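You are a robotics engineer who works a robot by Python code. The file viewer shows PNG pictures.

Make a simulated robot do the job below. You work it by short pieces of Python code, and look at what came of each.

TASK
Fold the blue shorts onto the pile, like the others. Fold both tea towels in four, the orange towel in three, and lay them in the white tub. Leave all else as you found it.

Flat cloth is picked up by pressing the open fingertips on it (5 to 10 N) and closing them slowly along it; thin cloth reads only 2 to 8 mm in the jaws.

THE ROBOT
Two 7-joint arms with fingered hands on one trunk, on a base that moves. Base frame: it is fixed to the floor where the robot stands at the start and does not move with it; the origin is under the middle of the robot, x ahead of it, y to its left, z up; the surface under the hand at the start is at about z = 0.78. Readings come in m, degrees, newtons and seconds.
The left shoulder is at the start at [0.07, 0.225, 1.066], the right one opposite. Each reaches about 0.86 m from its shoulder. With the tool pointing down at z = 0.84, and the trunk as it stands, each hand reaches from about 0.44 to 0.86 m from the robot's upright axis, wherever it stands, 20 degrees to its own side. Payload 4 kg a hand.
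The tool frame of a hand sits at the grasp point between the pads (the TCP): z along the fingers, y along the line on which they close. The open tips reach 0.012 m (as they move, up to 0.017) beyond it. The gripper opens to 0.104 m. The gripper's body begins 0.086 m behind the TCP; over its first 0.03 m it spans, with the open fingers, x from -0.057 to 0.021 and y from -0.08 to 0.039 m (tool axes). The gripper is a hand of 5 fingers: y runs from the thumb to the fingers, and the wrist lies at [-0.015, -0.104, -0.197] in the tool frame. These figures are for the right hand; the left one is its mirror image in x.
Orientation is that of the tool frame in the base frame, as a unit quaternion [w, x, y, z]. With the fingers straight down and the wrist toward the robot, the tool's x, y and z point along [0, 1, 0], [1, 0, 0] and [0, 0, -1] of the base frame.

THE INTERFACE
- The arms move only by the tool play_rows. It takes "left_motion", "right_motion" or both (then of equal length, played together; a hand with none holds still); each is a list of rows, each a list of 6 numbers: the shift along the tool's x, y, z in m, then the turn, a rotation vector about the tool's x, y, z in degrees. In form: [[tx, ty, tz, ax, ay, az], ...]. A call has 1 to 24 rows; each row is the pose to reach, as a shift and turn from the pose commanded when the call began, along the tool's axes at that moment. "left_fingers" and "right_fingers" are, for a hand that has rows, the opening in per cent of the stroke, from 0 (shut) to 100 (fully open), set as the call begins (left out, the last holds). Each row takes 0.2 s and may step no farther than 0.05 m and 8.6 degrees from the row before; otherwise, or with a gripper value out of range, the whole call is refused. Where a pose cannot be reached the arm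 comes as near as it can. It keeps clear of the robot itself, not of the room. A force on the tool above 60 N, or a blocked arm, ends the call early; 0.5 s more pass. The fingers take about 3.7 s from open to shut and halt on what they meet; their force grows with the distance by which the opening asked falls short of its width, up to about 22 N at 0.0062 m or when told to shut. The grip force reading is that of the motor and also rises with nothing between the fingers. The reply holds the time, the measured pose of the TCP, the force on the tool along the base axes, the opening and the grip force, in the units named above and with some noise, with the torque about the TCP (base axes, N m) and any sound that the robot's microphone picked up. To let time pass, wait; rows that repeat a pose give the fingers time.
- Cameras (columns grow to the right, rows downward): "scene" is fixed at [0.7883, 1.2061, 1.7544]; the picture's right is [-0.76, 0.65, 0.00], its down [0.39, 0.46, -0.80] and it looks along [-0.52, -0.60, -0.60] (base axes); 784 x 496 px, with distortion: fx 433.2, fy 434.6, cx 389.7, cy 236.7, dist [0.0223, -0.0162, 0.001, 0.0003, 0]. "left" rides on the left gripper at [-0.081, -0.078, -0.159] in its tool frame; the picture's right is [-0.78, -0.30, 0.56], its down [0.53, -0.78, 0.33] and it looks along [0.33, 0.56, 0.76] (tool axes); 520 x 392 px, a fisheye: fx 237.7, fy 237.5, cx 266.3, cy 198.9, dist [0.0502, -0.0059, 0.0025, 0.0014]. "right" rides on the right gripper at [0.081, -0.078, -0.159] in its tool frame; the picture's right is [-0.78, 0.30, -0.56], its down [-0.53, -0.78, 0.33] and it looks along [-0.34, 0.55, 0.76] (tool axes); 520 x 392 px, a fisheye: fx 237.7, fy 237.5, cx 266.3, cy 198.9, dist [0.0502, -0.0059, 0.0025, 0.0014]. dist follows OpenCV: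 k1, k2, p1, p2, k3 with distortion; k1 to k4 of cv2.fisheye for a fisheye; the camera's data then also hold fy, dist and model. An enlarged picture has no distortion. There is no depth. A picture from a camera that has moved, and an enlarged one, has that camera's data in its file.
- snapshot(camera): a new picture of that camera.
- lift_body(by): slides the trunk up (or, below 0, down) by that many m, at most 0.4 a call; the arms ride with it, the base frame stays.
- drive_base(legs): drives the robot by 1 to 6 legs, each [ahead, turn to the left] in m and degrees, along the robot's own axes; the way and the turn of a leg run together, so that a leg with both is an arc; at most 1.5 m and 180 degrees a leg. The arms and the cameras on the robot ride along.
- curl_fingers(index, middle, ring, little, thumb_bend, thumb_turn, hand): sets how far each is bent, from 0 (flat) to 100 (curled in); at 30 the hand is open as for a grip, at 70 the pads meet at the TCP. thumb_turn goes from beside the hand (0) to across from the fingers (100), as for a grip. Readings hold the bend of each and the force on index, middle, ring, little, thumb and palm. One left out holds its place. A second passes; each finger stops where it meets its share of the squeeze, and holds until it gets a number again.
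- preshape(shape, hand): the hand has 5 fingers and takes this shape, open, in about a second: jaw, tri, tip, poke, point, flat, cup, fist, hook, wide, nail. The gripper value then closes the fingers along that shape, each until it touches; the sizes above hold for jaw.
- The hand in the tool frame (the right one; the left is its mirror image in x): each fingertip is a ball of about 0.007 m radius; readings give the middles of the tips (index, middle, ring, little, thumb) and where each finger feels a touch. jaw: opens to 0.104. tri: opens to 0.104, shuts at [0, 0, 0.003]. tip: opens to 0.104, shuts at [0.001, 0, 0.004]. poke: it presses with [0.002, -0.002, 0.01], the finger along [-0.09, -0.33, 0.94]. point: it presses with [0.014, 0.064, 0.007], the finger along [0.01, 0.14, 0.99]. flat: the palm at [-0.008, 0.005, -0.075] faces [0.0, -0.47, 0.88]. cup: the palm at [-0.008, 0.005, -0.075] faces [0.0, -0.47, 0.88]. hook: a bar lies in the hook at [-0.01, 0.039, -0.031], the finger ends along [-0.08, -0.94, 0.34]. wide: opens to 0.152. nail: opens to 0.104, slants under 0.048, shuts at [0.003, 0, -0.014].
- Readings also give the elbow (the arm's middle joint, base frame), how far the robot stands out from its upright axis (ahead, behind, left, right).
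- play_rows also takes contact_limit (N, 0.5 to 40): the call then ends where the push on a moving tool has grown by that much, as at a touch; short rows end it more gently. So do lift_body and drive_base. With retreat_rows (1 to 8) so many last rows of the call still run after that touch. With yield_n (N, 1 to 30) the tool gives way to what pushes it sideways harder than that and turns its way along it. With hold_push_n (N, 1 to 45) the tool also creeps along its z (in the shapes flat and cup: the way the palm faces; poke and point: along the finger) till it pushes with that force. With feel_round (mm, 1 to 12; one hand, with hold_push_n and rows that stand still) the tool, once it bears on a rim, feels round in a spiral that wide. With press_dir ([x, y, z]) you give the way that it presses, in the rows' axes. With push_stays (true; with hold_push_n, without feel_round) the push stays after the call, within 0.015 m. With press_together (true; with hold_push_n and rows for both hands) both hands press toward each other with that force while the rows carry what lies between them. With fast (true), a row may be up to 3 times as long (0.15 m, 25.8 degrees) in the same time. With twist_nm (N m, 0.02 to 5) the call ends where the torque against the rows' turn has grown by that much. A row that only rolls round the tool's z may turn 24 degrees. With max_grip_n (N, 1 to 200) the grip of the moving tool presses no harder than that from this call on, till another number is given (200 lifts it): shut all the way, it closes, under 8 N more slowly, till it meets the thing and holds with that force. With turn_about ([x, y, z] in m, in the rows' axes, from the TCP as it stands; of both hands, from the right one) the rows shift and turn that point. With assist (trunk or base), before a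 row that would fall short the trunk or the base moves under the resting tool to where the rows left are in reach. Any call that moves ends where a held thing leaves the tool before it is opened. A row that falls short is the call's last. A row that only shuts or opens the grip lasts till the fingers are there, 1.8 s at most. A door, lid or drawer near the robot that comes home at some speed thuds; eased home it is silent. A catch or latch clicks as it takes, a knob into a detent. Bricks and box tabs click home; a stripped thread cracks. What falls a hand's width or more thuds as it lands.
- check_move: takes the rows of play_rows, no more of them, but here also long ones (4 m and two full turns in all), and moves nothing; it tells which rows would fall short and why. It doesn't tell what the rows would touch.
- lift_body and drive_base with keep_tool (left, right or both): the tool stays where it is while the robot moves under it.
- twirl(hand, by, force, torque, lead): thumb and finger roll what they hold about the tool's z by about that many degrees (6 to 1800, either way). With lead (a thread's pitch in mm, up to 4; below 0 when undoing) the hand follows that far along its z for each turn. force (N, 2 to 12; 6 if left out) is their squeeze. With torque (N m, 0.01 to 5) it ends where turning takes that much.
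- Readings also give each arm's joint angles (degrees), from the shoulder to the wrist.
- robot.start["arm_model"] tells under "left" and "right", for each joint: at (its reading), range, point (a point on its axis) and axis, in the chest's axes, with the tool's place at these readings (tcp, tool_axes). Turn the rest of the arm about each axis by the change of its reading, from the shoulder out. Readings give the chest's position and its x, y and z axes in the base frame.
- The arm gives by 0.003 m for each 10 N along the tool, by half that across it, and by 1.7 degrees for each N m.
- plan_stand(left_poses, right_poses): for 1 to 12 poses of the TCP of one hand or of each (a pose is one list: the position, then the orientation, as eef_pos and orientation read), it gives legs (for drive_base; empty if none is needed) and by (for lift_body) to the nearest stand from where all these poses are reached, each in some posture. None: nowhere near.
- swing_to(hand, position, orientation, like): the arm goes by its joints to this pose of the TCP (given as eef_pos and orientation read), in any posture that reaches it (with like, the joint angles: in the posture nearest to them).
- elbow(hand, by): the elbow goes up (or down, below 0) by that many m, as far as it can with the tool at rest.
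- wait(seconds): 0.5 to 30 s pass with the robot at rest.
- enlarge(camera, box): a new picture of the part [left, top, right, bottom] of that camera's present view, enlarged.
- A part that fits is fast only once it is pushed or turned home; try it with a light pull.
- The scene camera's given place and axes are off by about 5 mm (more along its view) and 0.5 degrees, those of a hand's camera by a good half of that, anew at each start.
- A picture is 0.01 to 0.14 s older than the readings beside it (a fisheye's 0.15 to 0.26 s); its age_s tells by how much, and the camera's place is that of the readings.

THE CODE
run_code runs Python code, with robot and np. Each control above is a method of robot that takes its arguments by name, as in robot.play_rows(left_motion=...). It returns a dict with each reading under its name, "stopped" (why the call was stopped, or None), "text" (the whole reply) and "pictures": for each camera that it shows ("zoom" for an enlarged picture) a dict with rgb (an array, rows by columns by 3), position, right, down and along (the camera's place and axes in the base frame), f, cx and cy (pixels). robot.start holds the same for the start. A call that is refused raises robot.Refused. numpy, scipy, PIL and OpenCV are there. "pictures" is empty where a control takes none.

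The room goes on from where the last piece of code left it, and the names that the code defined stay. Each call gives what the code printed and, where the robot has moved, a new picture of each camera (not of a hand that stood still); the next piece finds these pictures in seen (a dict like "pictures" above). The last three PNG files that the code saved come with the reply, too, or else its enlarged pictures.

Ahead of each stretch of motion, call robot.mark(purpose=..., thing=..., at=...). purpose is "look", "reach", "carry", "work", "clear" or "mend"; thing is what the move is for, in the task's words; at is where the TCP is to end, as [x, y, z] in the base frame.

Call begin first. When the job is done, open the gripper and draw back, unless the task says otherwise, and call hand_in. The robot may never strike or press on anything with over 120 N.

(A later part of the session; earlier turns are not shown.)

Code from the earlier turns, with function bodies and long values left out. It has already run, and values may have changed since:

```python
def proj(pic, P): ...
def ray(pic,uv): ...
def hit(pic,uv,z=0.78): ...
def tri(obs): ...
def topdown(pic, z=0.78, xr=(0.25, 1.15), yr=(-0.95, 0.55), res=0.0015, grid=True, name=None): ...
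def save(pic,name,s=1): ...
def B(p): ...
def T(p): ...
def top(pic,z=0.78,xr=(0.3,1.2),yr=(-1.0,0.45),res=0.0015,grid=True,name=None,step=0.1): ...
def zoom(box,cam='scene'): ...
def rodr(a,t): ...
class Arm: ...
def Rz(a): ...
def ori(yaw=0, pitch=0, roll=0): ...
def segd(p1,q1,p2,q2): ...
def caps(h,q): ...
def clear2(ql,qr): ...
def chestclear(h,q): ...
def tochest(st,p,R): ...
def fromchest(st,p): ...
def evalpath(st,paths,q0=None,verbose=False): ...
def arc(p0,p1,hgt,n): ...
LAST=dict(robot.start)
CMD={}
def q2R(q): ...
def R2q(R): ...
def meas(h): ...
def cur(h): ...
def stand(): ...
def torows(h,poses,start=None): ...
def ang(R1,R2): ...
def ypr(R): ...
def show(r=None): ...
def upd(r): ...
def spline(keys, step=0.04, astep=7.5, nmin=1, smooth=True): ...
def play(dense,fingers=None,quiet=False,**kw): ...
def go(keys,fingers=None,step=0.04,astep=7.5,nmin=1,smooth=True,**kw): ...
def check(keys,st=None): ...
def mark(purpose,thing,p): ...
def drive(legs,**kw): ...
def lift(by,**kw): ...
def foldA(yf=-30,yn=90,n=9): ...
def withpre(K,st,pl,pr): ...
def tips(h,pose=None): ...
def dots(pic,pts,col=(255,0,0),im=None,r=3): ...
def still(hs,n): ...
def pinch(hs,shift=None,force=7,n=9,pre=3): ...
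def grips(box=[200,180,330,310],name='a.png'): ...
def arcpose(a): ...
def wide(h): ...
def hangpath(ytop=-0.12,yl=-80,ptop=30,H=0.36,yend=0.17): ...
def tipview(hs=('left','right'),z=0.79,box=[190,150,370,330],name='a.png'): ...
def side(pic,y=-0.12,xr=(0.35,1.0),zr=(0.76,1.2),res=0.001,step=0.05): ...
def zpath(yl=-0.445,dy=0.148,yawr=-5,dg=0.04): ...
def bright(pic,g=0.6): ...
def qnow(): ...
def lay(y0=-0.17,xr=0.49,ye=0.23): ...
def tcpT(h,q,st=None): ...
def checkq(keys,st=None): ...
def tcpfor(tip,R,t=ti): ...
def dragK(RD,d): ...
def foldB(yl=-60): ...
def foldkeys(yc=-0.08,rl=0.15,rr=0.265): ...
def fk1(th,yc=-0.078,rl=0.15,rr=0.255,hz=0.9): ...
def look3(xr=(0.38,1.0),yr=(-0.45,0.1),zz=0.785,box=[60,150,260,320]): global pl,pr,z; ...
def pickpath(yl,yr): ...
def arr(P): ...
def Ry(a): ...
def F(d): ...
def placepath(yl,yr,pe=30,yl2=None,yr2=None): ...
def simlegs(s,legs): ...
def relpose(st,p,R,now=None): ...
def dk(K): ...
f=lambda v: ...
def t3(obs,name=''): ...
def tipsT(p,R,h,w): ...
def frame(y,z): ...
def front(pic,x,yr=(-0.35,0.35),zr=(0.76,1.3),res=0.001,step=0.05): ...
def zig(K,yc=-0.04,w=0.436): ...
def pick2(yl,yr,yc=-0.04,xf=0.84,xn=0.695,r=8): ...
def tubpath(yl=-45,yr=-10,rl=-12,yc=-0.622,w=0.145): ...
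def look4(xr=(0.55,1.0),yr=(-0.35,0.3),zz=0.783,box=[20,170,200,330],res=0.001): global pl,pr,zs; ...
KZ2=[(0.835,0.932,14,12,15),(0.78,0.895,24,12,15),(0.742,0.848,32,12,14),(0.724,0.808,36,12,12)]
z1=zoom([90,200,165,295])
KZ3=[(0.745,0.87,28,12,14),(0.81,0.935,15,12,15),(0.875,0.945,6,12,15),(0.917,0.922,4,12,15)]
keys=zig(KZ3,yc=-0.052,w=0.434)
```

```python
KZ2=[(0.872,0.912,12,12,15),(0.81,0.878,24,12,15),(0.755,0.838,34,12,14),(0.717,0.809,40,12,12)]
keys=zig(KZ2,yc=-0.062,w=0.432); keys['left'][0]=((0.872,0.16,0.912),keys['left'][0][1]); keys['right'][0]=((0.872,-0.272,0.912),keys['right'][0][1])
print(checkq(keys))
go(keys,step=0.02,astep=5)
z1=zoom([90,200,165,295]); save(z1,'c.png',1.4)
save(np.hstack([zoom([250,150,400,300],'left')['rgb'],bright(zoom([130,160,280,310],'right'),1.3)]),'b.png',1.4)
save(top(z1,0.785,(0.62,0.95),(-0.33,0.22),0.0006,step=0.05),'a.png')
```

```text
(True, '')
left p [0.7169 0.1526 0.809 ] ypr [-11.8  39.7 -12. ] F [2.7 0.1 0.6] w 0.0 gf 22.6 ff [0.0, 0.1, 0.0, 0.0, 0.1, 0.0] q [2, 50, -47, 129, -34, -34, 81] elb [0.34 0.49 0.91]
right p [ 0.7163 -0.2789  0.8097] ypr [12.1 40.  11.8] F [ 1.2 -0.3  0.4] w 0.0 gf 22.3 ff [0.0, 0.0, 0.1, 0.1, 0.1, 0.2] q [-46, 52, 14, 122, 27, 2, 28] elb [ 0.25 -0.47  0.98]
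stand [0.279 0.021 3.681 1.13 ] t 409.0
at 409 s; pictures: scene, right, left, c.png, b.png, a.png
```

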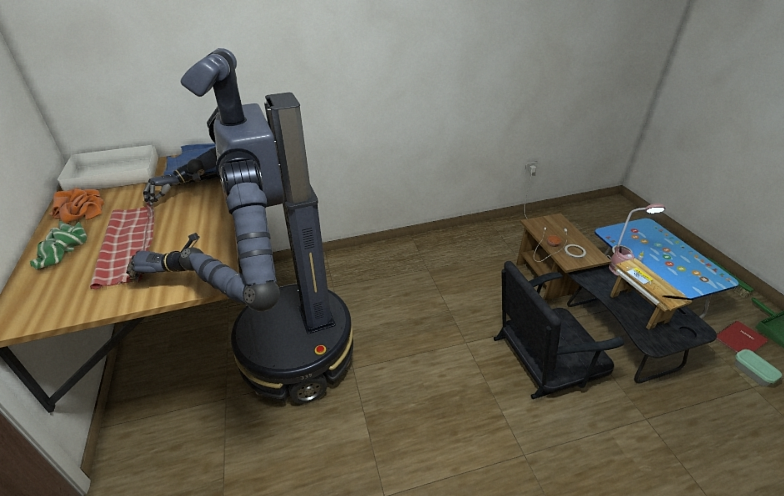

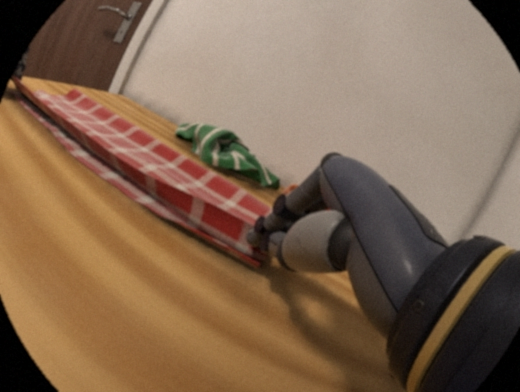

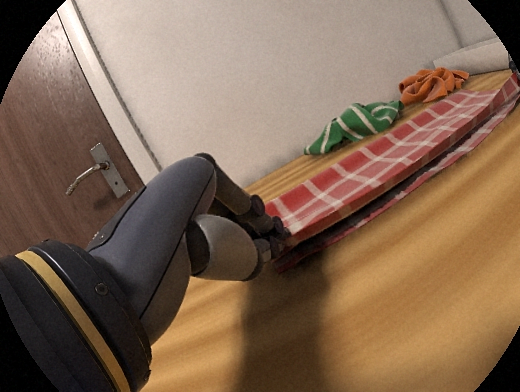

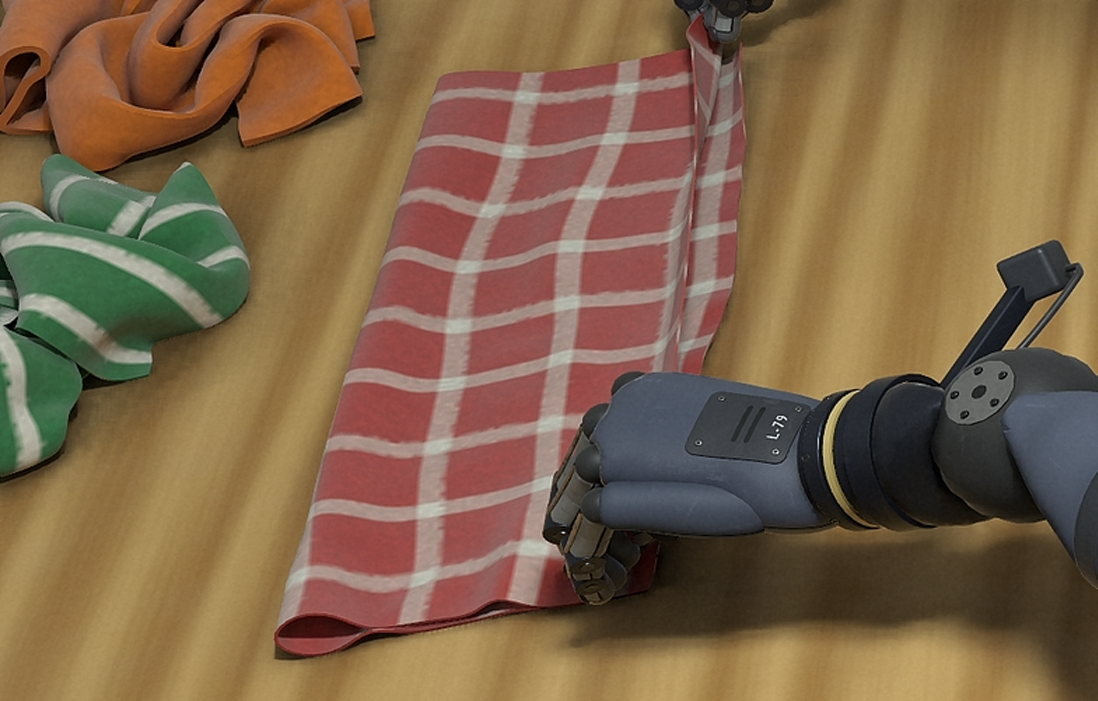

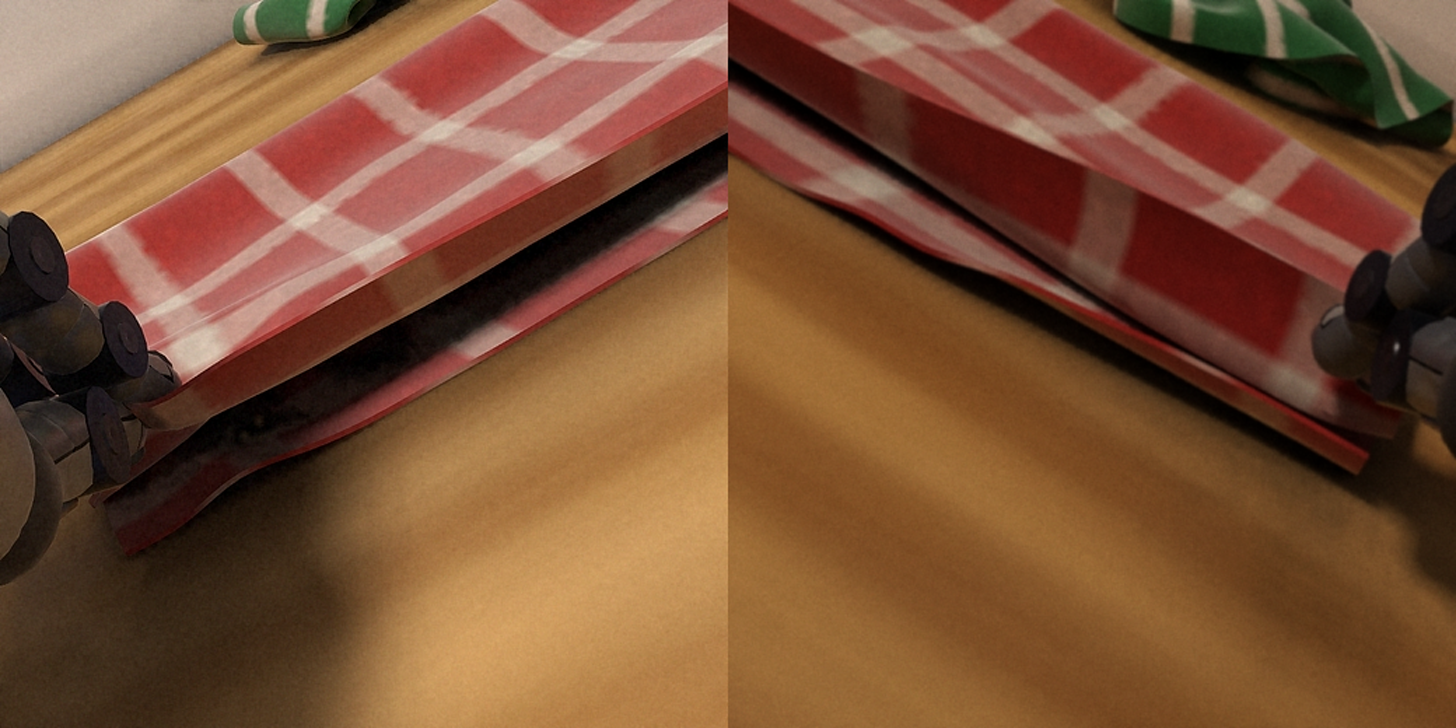

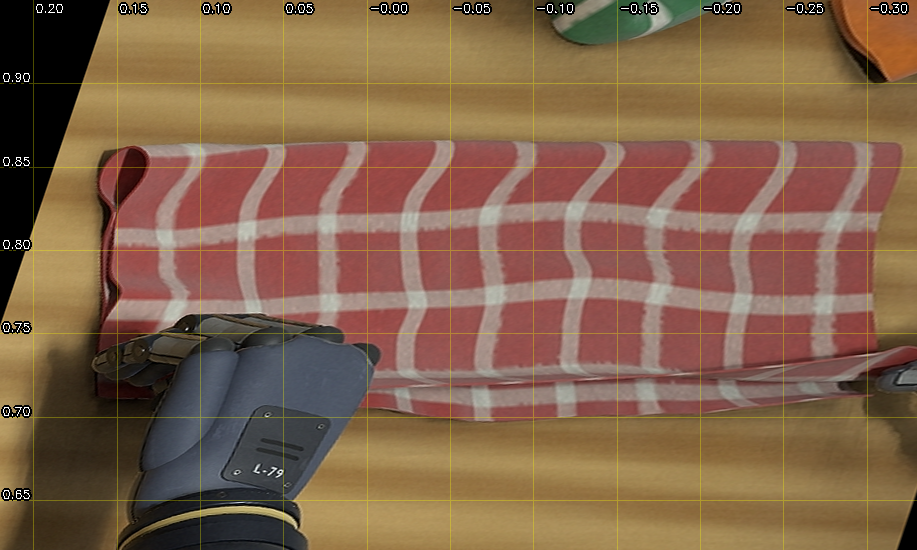

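```python
go(zig([(0.703,0.804,42,12,12)],yc=-0.062,w=0.432),step=0.008,quiet=True)
mark('clear','red tea towel',(0.70,0.12,0.92))
play(still(['left','right'],4),fingers={'left':16,'right':16},quiet=True)
keys=zig([(0.682,0.808,42,12,12),(0.67,0.84,36,12,12),(0.69,0.92,20,12,10)],yc=-0.062,w=0.432)
print(checkq(keys))
go(keys,step=0.025)
z1=zoom([90,200,165,295]); save(z1,'c.png',1.4)
pl=robot.snapshot(camera='left')['pictures']['left']; pr=robot.snapshot(camera='right')['pictures']['right']
save(np.hstack([top(pl,0.785,(0.62,0.95),(-0.35,0.22),0.0008,step=0.05),top(pr,0.785,(0.62,0.95),(-0.35,0.22),0.0008,step=0.05)]),'a.png')
```

```text
(False, 'left hand would fall short: row 3 (row 3: joint 4 at its end (1 is at the shoulder); short by 0.065 m and 13.0 degrees; the last pose is i')
left p [0.6715 0.1525 0.8536] ypr [-11.8  33.2 -11.8] F [ 2.1 -0.1 -1.1] w 0.0167 gf 0.1 ff [0.0, 0.1, 0.0, 0.1, 0.1, 0.1] q [5, 56, -49, 144, -20, -48, 73] elb [0.35 0.52 0.94]
right p [ 0.6719 -0.2781  0.8775] ypr [11.9 28.3 11.1] F [ 0.6 -0.9  0. ] w 0.0163 gf 0.2 ff [0.1, 0.1, 0.1, 0.0, 0.0, 0.1] q [-65, 53, 41, 140, 49, -18, 22] elb [ 0.22 -0.48  1.04]
stand [0.279 0.021 3.688 1.13 ] t 413.0
at 413 s; pictures: scene, right, left, c.png, a.png
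```

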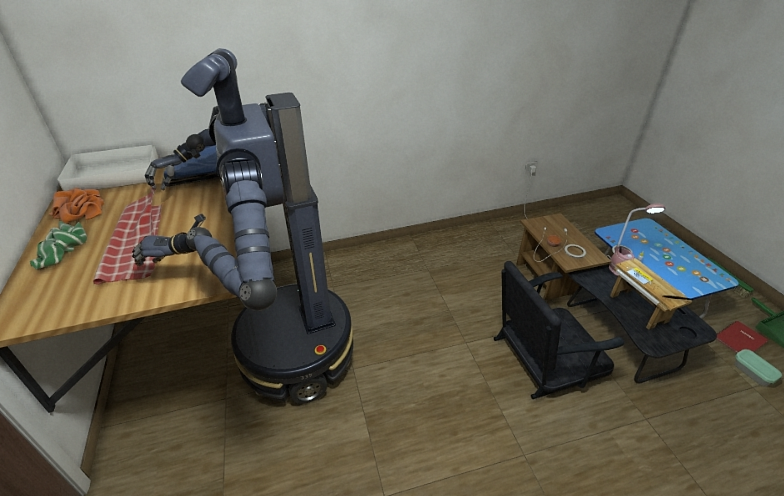

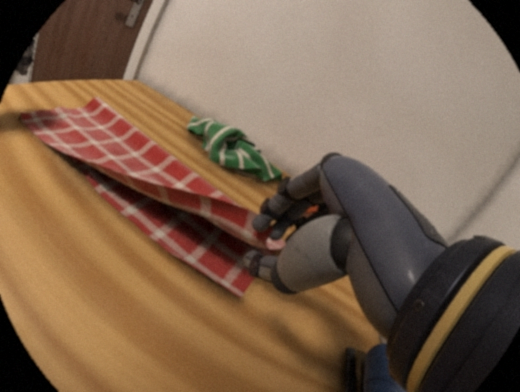

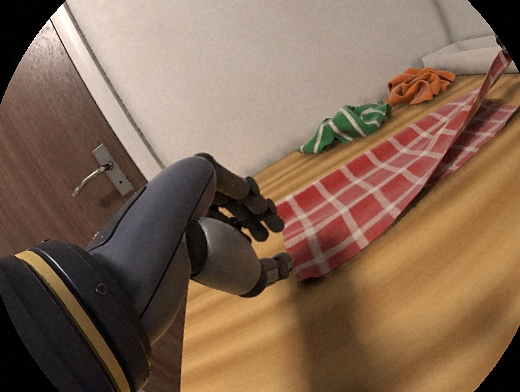

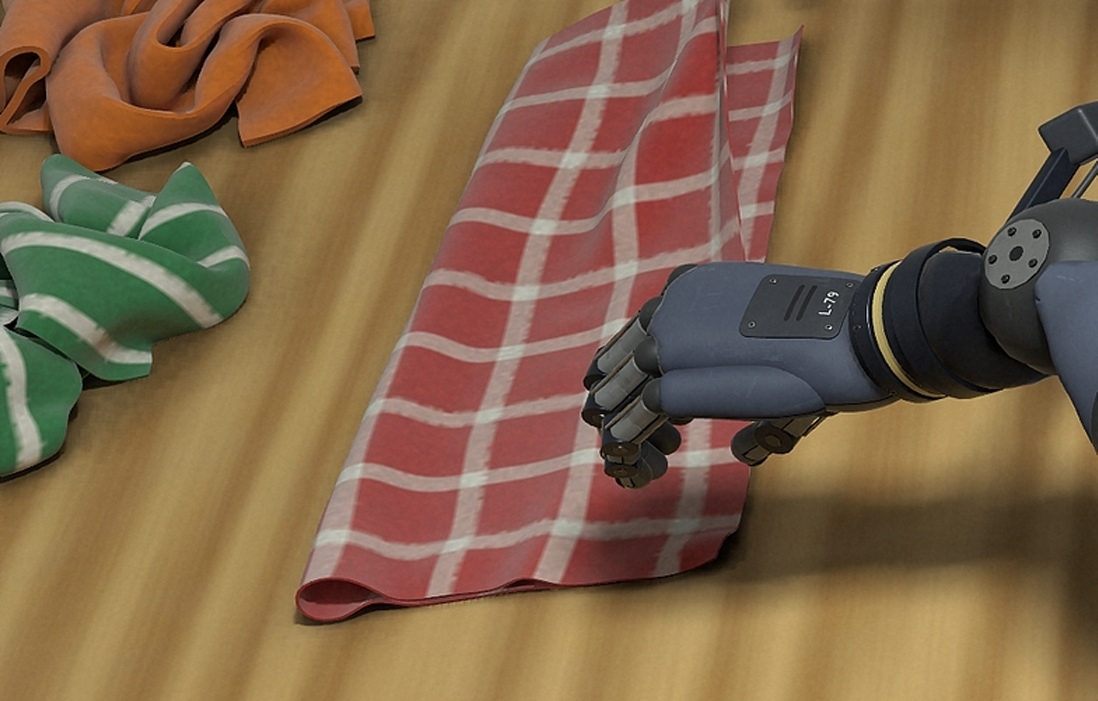

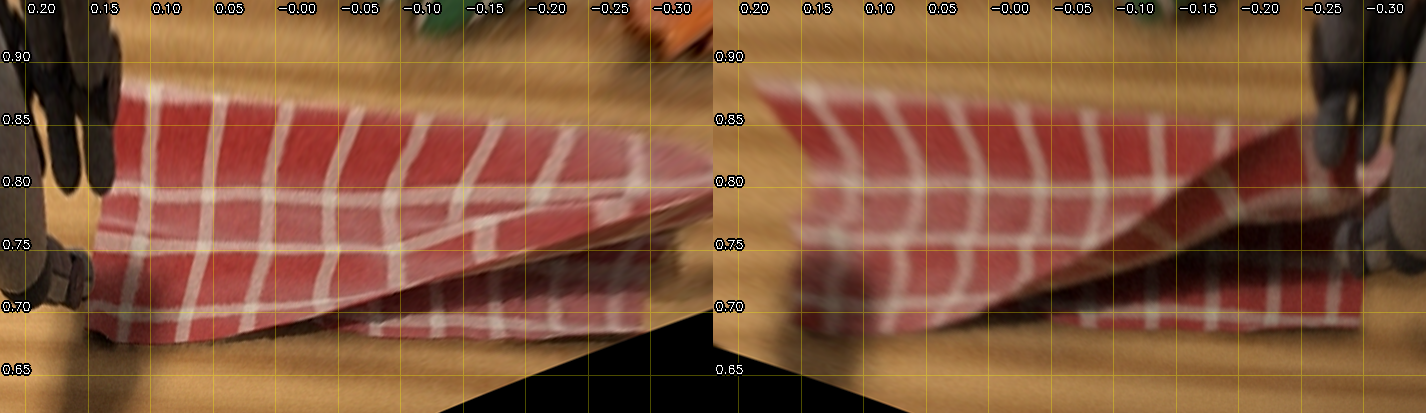

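```python
save(bright(zoom([220,180,330,290],'right'),1.6),'b.png',1.8)
z1=zoom([125,160,185,230]); save(z1,'c.png',1.4)
print(LAST['right_finger forces'], tips('right'))
print([k for k in LAST])
```

```text
[0.1, 0.1, 0.1, 0.0, 0.0, 0.1] [[ 0.6847 -0.2681  0.8818]
 [ 0.6907 -0.2844  0.8797]
 [ 0.6932 -0.3014  0.8814]
 [ 0.6948 -0.3187  0.8889]
 [ 0.6592 -0.2807  0.8674]]
['stopped', 'text', 'clock', 'left_eef_pos', 'left_orientation', 'left_wrist_force', 'left_moment', 'left_grip_width', 'left_finger_force', 'left_shape', 'left_bend', 'left_finger forces', 'left_fingertips', 'left_joint angles', 'left_elbow', 'right_eef_pos', 'right_orientation', 'right_wrist_force', 'right_moment', 'right_grip_width', 'right_finger_force', 'right_shape', 'right_bend', 'right_finger forces', 'right_fingertips', 'right_joint angles', 'right_elbow', 'trunk travel left (down, up)', 'robot x, y, heading', 'stands out', 'chest position', 'chest axes', 'pictures', 'arm_model', "left joints allow a turn about the tool's z of", "right joints allow a turn about the tool's z of", 'left_mean force', 'right_mean force', 'taken', 'right_touch', 'left hand out of reach, approached as far as the arm can']
at 413 s; pictures: b.png, c.png
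```

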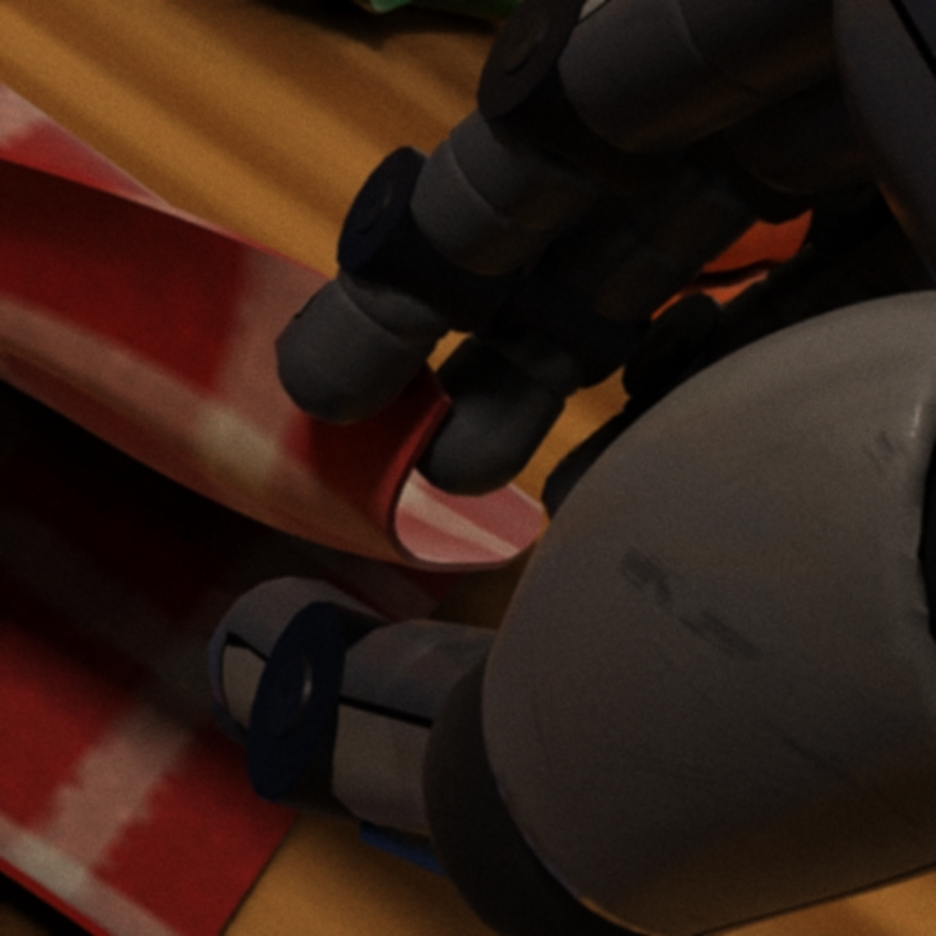

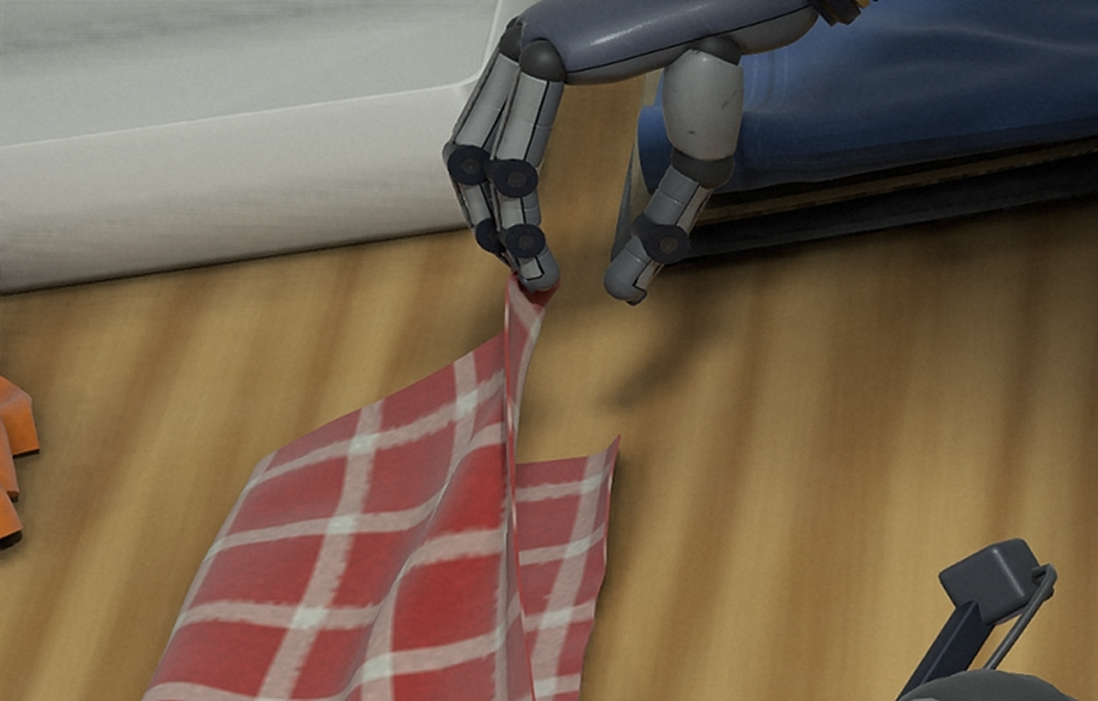

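```python
z1=zoom([90,185,175,295]); save(z1,'c.png',1.4)
save(top(z1,0.785,(0.62,0.95),(-0.38,0.22),0.0006,step=0.05),'a.png')
save(bright(zoom([90,130,290,330],'right'),1.4),'b.png',1.8)
print(LAST['right_bend'],LAST['left_bend'])
```

```text
[64.0, 63.0, 64.0, 64.0, 64.0, 100.0] [64.0, 63.0, 64.0, 63.0, 64.0, 100.0]
at 413 s; pictures: c.png, a.png, b.png
```

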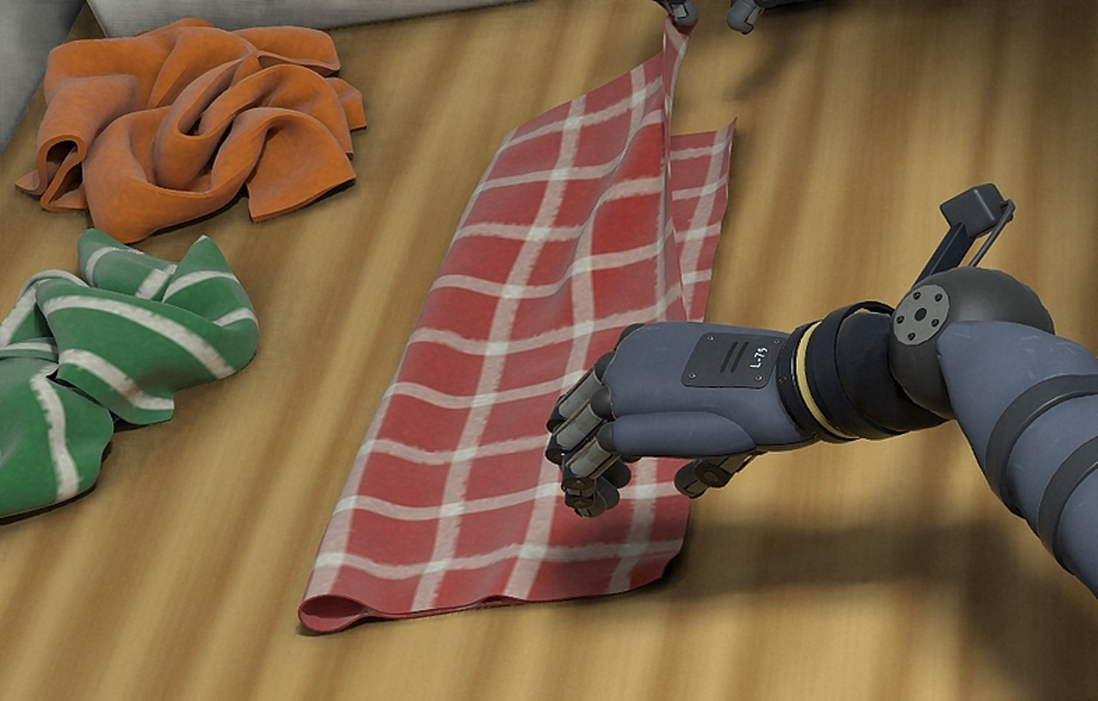

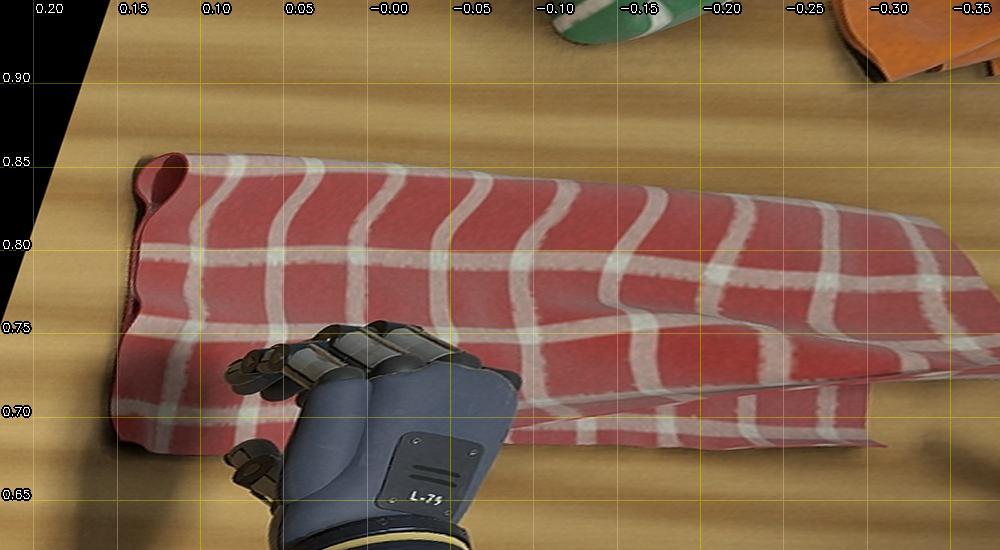

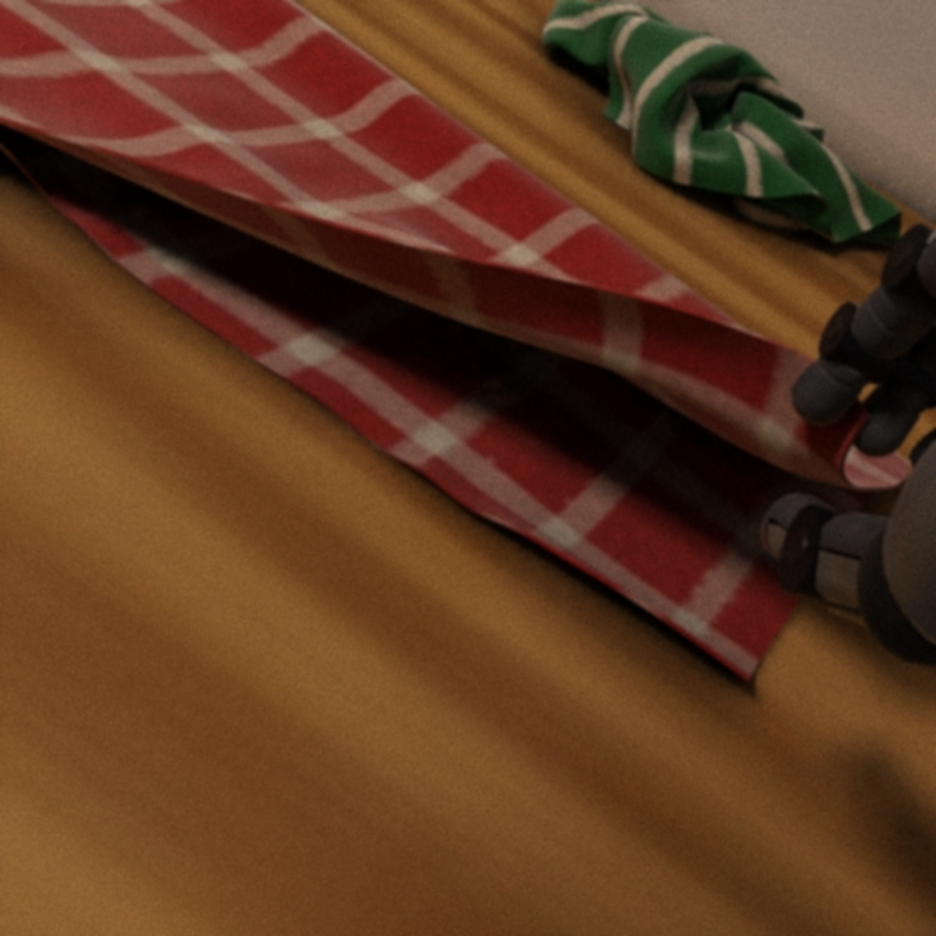

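```python
mark('mend','red tea towel',(0.673,-0.289,0.803))
CMD.clear()
keys={'right':[((0.668,-0.285,0.84),ori(12,27,10)),((0.671,-0.288,0.803),ori(12,26,8))]}
ok=checkq(keys); print(ok)
if ok[0]:
    go(keys,step=0.02)
    r=upd(robot.curl_fingers(index=68,middle=48,ring=48,little=48,hand='right')); print(r['text'][:0]); print(tips('right'))
    save(bright(zoom([190,170,330,310],'right'),1.5),'b.png',1.6)
    z1=zoom([115,180,185,240]); save(z1,'c.png',1.4)
```

```text
(True, '')
left p [0.6715 0.1526 0.8535] ypr [-11.8  33.2 -11.8] F [ 1.6  1.5 -0.8] w 0.0167 gf 0.0 ff [0.0, 0.1, 0.0, 0.0, 0.1, 0.1] q [5, 56, -49, 144, -19, -48, 73] elb [0.35 0.52 0.94]
right p [ 0.6714 -0.2883  0.8024] ypr [12.  26.3  8.2] F [ 1.1 -0.9  0.8] w 0.0163 gf 0.1 ff [0.0, 0.0, 0.1, 0.1, 0.1, 0.0] q [-54, 47, 25, 132, 46, -18, 10] elb [ 0.21 -0.46  0.99]
stand [0.279 0.021 3.681 1.129] t 414.3

[[ 0.6795 -0.2795  0.8039]
 [ 0.7066 -0.291   0.8133]
 [ 0.71   -0.307   0.8135]
 [ 0.7109 -0.3244  0.8243]
 [ 0.6583 -0.291   0.7932]]
at 415 s; pictures: scene, right, b.png, c.png
```

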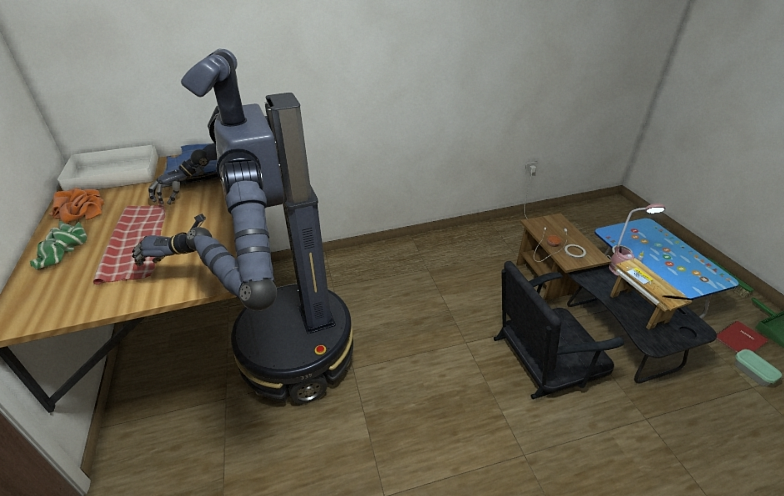

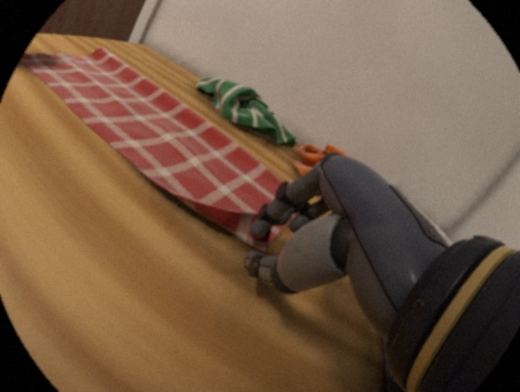

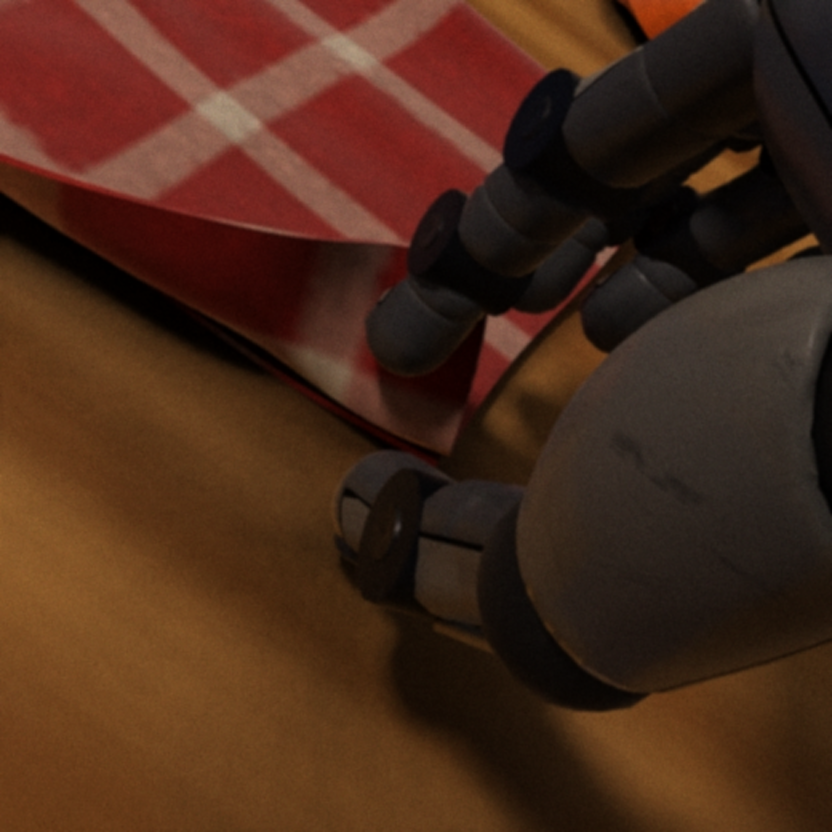

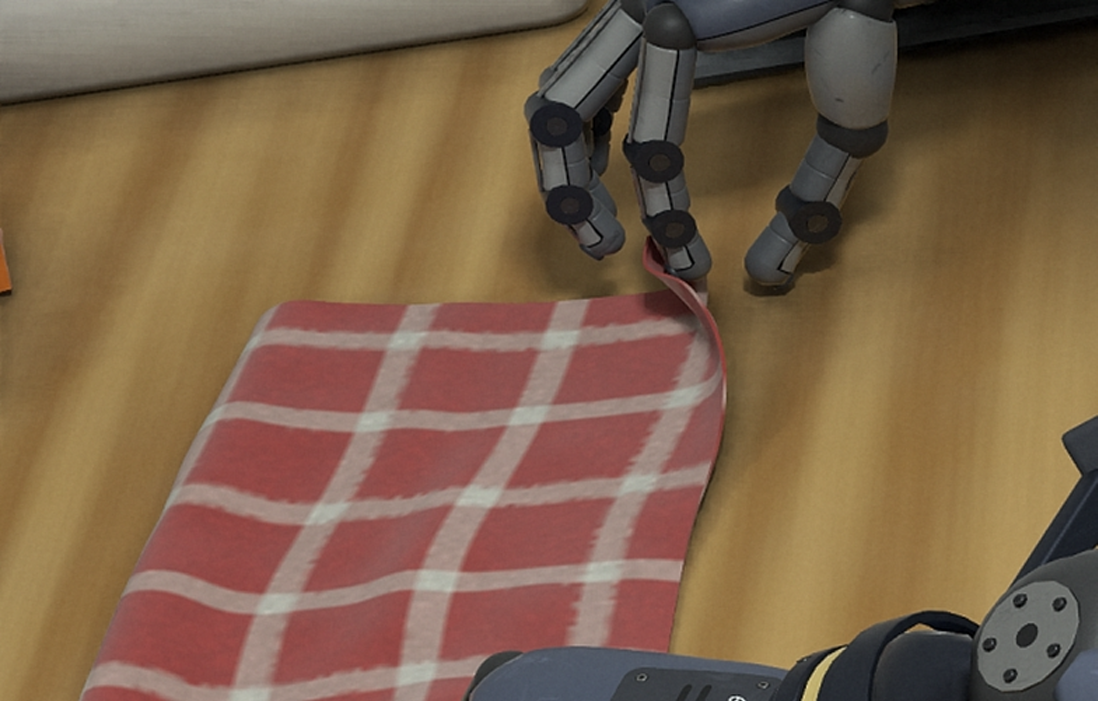

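```python
mark('clear','red tea towel',(0.72,-0.30,0.92))
keys={'right':[((0.660,-0.312,0.806),ori(12,25,8)),((0.66,-0.34,0.825),ori(12,22,6)),((0.72,-0.335,0.90),ori(5,12,4))],
      'left':[((0.68,0.155,0.86),ori(-14,31,-11)),((0.70,0.155,0.875),ori(-20,25,-10)),((0.76,0.14,0.92),ori(-40,12,-8))]}
ok=checkq(keys); print(ok)
if ok[0]:
    go(keys,step=0.025)
    z1=zoom([90,190,175,300]); save(z1,'c.png',1.4)
    pl=robot.snapshot(camera='left')['pictures']['left']; pr=robot.snapshot(camera='right')['pictures']['right']
    save(np.hstack([top(z1,0.785,(0.62,0.95),(-0.35,0.22),0.0008,step=0.05),top(pr,0.785,(0.62,0.95),(-0.35,0.22),0.0008,step=0.05)]),'a.png')
```

```text
(True, '')
left p [0.7598 0.1391 0.9194] ypr [-39.9  12.1  -7.8] F [ 2.8  0.5 -1.5] w 0.0167 gf 0.0 ff [0.1, 0.1, 0.0, 0.0, 0.0, 0.0] q [58, 52, -60, 122, 65, -54, 23] elb [0.5  0.51 1.02]
right p [ 0.7205 -0.3356  0.9004] ypr [ 5.  12.2  4. ] F [ 0.4 -0.6 -0.2] w 0.0119 gf 0.0 ff [0.0, 0.0, 0.0, 0.0, 0.1, 0.1] q [-39, 61, 40, 134, 55, -56, 27] elb [ 0.3 -0.5  1. ]
stand [0.279 0.021 3.681 1.13 ] t 417.7
at 418 s; pictures: scene, right, left, c.png, a.png
```

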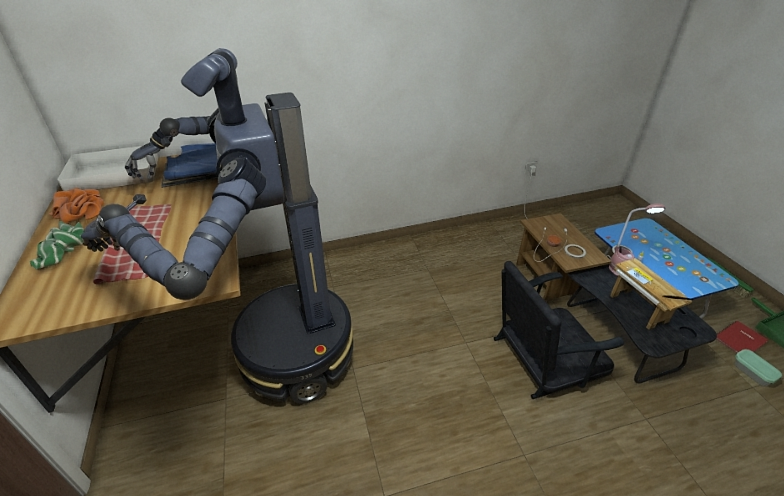

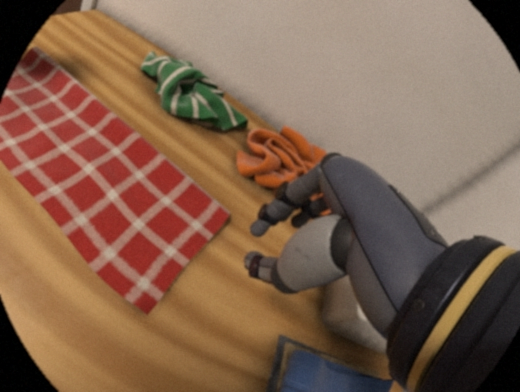

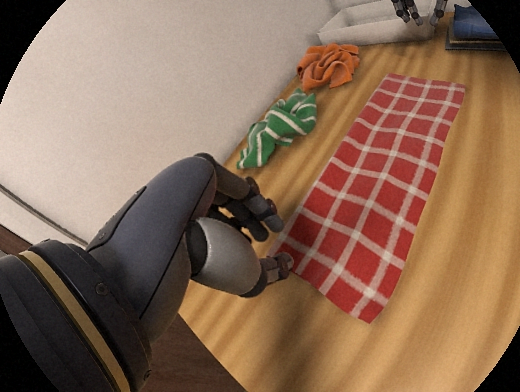

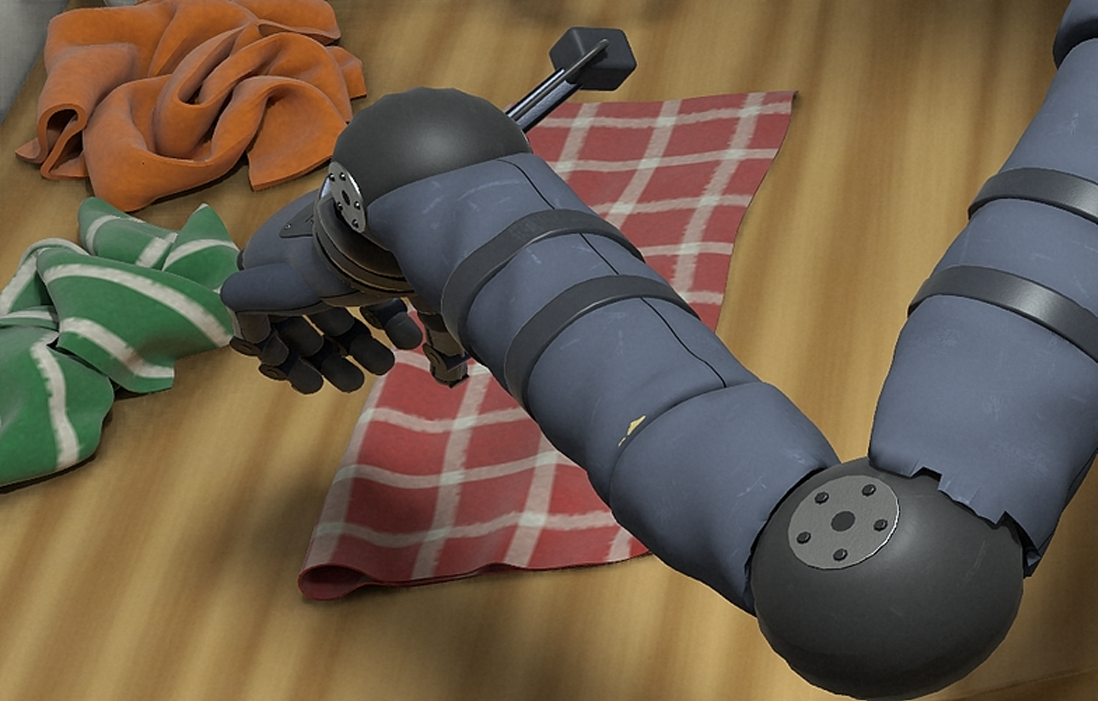

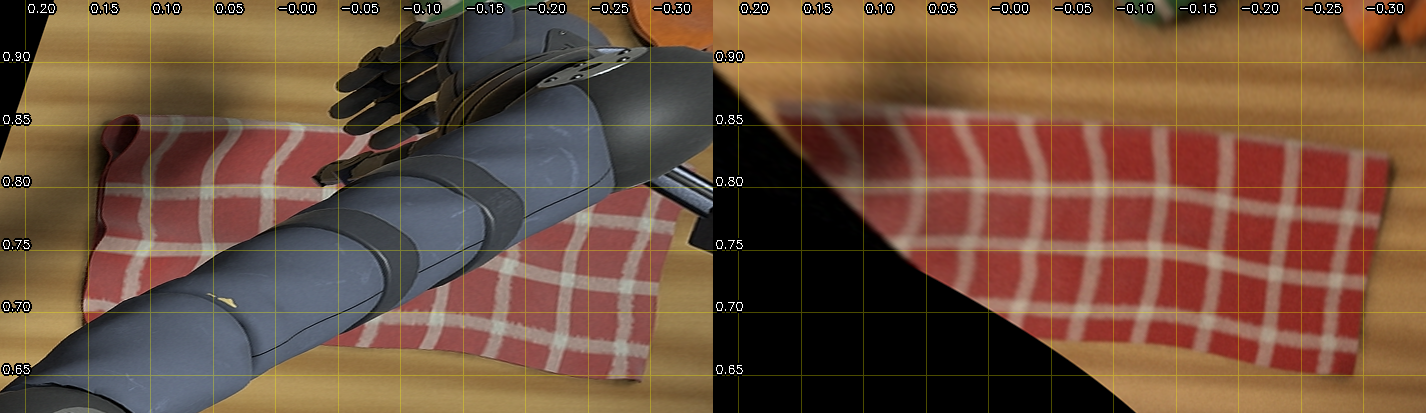

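```python
QN=qnow()
pf=np.array([0.830,-0.088,0.795]); pn=np.array([0.703,-0.073,0.795]); up=lambda p,d: p+np.array([0,0,d])
def seq(yl2=-112,rl=-28,yr=-90):
    L=[(up(pf,0.1),ori(-97,0)),(pf,ori(-97,0)),(up(pf,0.015),ori(yl2,0,rl)),(up(pf,0.015),ori(yl2,0,rl)),(up(pf,0.14),ori(yl2,0,rl)),(up(pf,0.27),ori(yl2+8,5,rl+4))]
    R=[(pn+[-0.04,-0.16,0.12],ori(-45,0)),(pn+[-0.04,-0.14,0.10],ori(-55,0)),(up(pn,0.06)+[-0.01,-0.03,0],ori(yr+8,0)),(pn,ori(yr,0)),(up(pn,0.14),ori(yr+3,0,4)),(up(pn,0.27),ori(yr+10,5,6))]
    return {'left':L,'right':R}
for hd in (-12,-20,-28,-35):
    for yl2,rl,yr in ((-112,-28,-90),(-108,-25,-82)):
        st=(0.279,0.021,hd,1.13); print(hd,yl2,rl,yr,F(evalpath(st,arr(seq(yl2,rl,yr)))),checkq(arr(seq(yl2,rl,yr)),st))
```

```text
-12 -112 -28 -90 {'err': 0.0042, 'arms': -0.019, 'chest': 0.027, 'margin': 1.0, 'elb_y': -0.47, 'elb_z': 0.99} (False, 'right hand would fall short: row 1, 2, 3, 4, 5, 6 (row 1: joint 4 at its end (1 is at the shoulder); short by 0.128 m and 22.0 degrees; ano')
-12 -108 -25 -82 {'err': 0.0002, 'arms': 0.011, 'chest': 0.035, 'margin': 3.0, 'elb_y': -0.47, 'elb_z': 0.99} (False, 'right hand would fall short: row 1, 2, 3, 4, 5, 6 (row 1: joint 4 at its end (1 is at the shoulder); short by 0.128 m and 22.0 degrees; ano')
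-20 -112 -28 -90 {'err': 0.0002, 'arms': 0.019, 'chest': 0.012, 'margin': 5.0, 'elb_y': -0.47, 'elb_z': 0.99} (True, '')
-20 -108 -25 -82 {'err': 0.0001, 'arms': 0.03, 'chest': 0.019, 'margin': 5.0, 'elb_y': -0.47, 'elb_z': 0.99} (True, '')
-28 -112 -28 -90 {'err': 0.0001, 'arms': 0.032, 'chest': -0.001, 'margin': 4.0, 'elb_y': -0.46, 'elb_z': 1.0} (True, '')
-28 -108 -25 -82 {'err': 0.0001, 'arms': 0.032, 'chest': 0.006, 'margin': 4.0, 'elb_y': -0.46, 'elb_z': 1.0} (True, '')
-35 -112 -28 -90 {'err': 0.0145, 'arms': 0.036, 'chest': 0.009, 'margin': 1.0, 'elb_y': -0.44, 'elb_z': 1.0} (False, "right hand would fall short: row 4, 5, 6 (row 4: the arm would meet the robot's body; short by 0.042 m and 5.0 degrees; no clear posture re")
-35 -108 -25 -82 {'err': 0.0063, 'arms': 0.032, 'chest': -0.004, 'margin': 1.0, 'elb_y': -0.44, 'elb_z': 1.0} (False, "right hand would fall short: row 4, 5, 6 (row 4: the arm would meet the robot's body; short by 0.027 m and 3.0 degrees; no clear posture re")
at 418 s; pictures: scene
```

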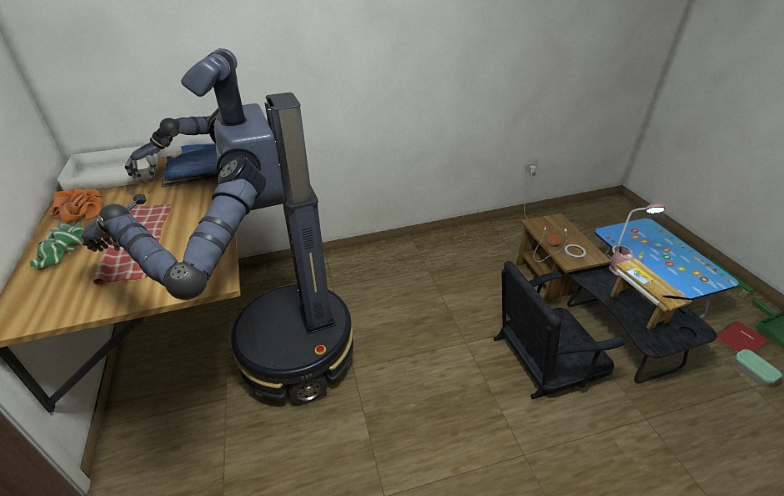

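```python
ST=(0.279,0.021,-24,1.13)
mark('reach','red tea towel',pf)
keys={'left':[relpose(ST,up(pf,0.11),ori(-97,0))],'right':[relpose(ST,pn+[-0.035,-0.15,0.12],ori(-50,0))]}
ok=checkq(keys); print(ok)
if ok[0]:
    go(keys,fingers={'left':40,'right':40},quiet=True)
    drive([[0,-27.7]])
    pl=robot.snapshot(camera='left')['pictures']['left']; pr=robot.snapshot(camera='right')['pictures']['right']
    save(np.hstack([top(pl,0.785,(0.62,0.95),(-0.35,0.22),0.0008,step=0.05),top(pr,0.785,(0.62,0.95),(-0.35,0.22),0.0008,step=0.05)]),'a.png')
```

```text
(True, '')
left p [ 0.8302 -0.0879  0.9041] ypr [-97.2   0.1  -0.1] F [ 0.2 -1.5 -1.3] w 0.0408 gf 0.1 ff [0.1, 0.0, 0.0, 0.0, 0.0, 0.0] q [67, 43, -63, 95, 91, -69, -28] elb [0.74 0.29 1.04]
right p [ 0.6677 -0.2226  0.9143] ypr [-50.1   0.4   0.2] F [-0.7 -0.6  0.7] w 0.0408 gf 0.1 ff [0.0, 0.1, 0.0, 0.1, 0.0, 0.0] q [80, 24, -84, 123, 49, -115, 114] elb [ 0.48 -0.44  1.08]
stand [  0.28    0.021 -24.139   1.13 ] t 423.1
at 423 s; pictures: scene, right, left, a.png
```

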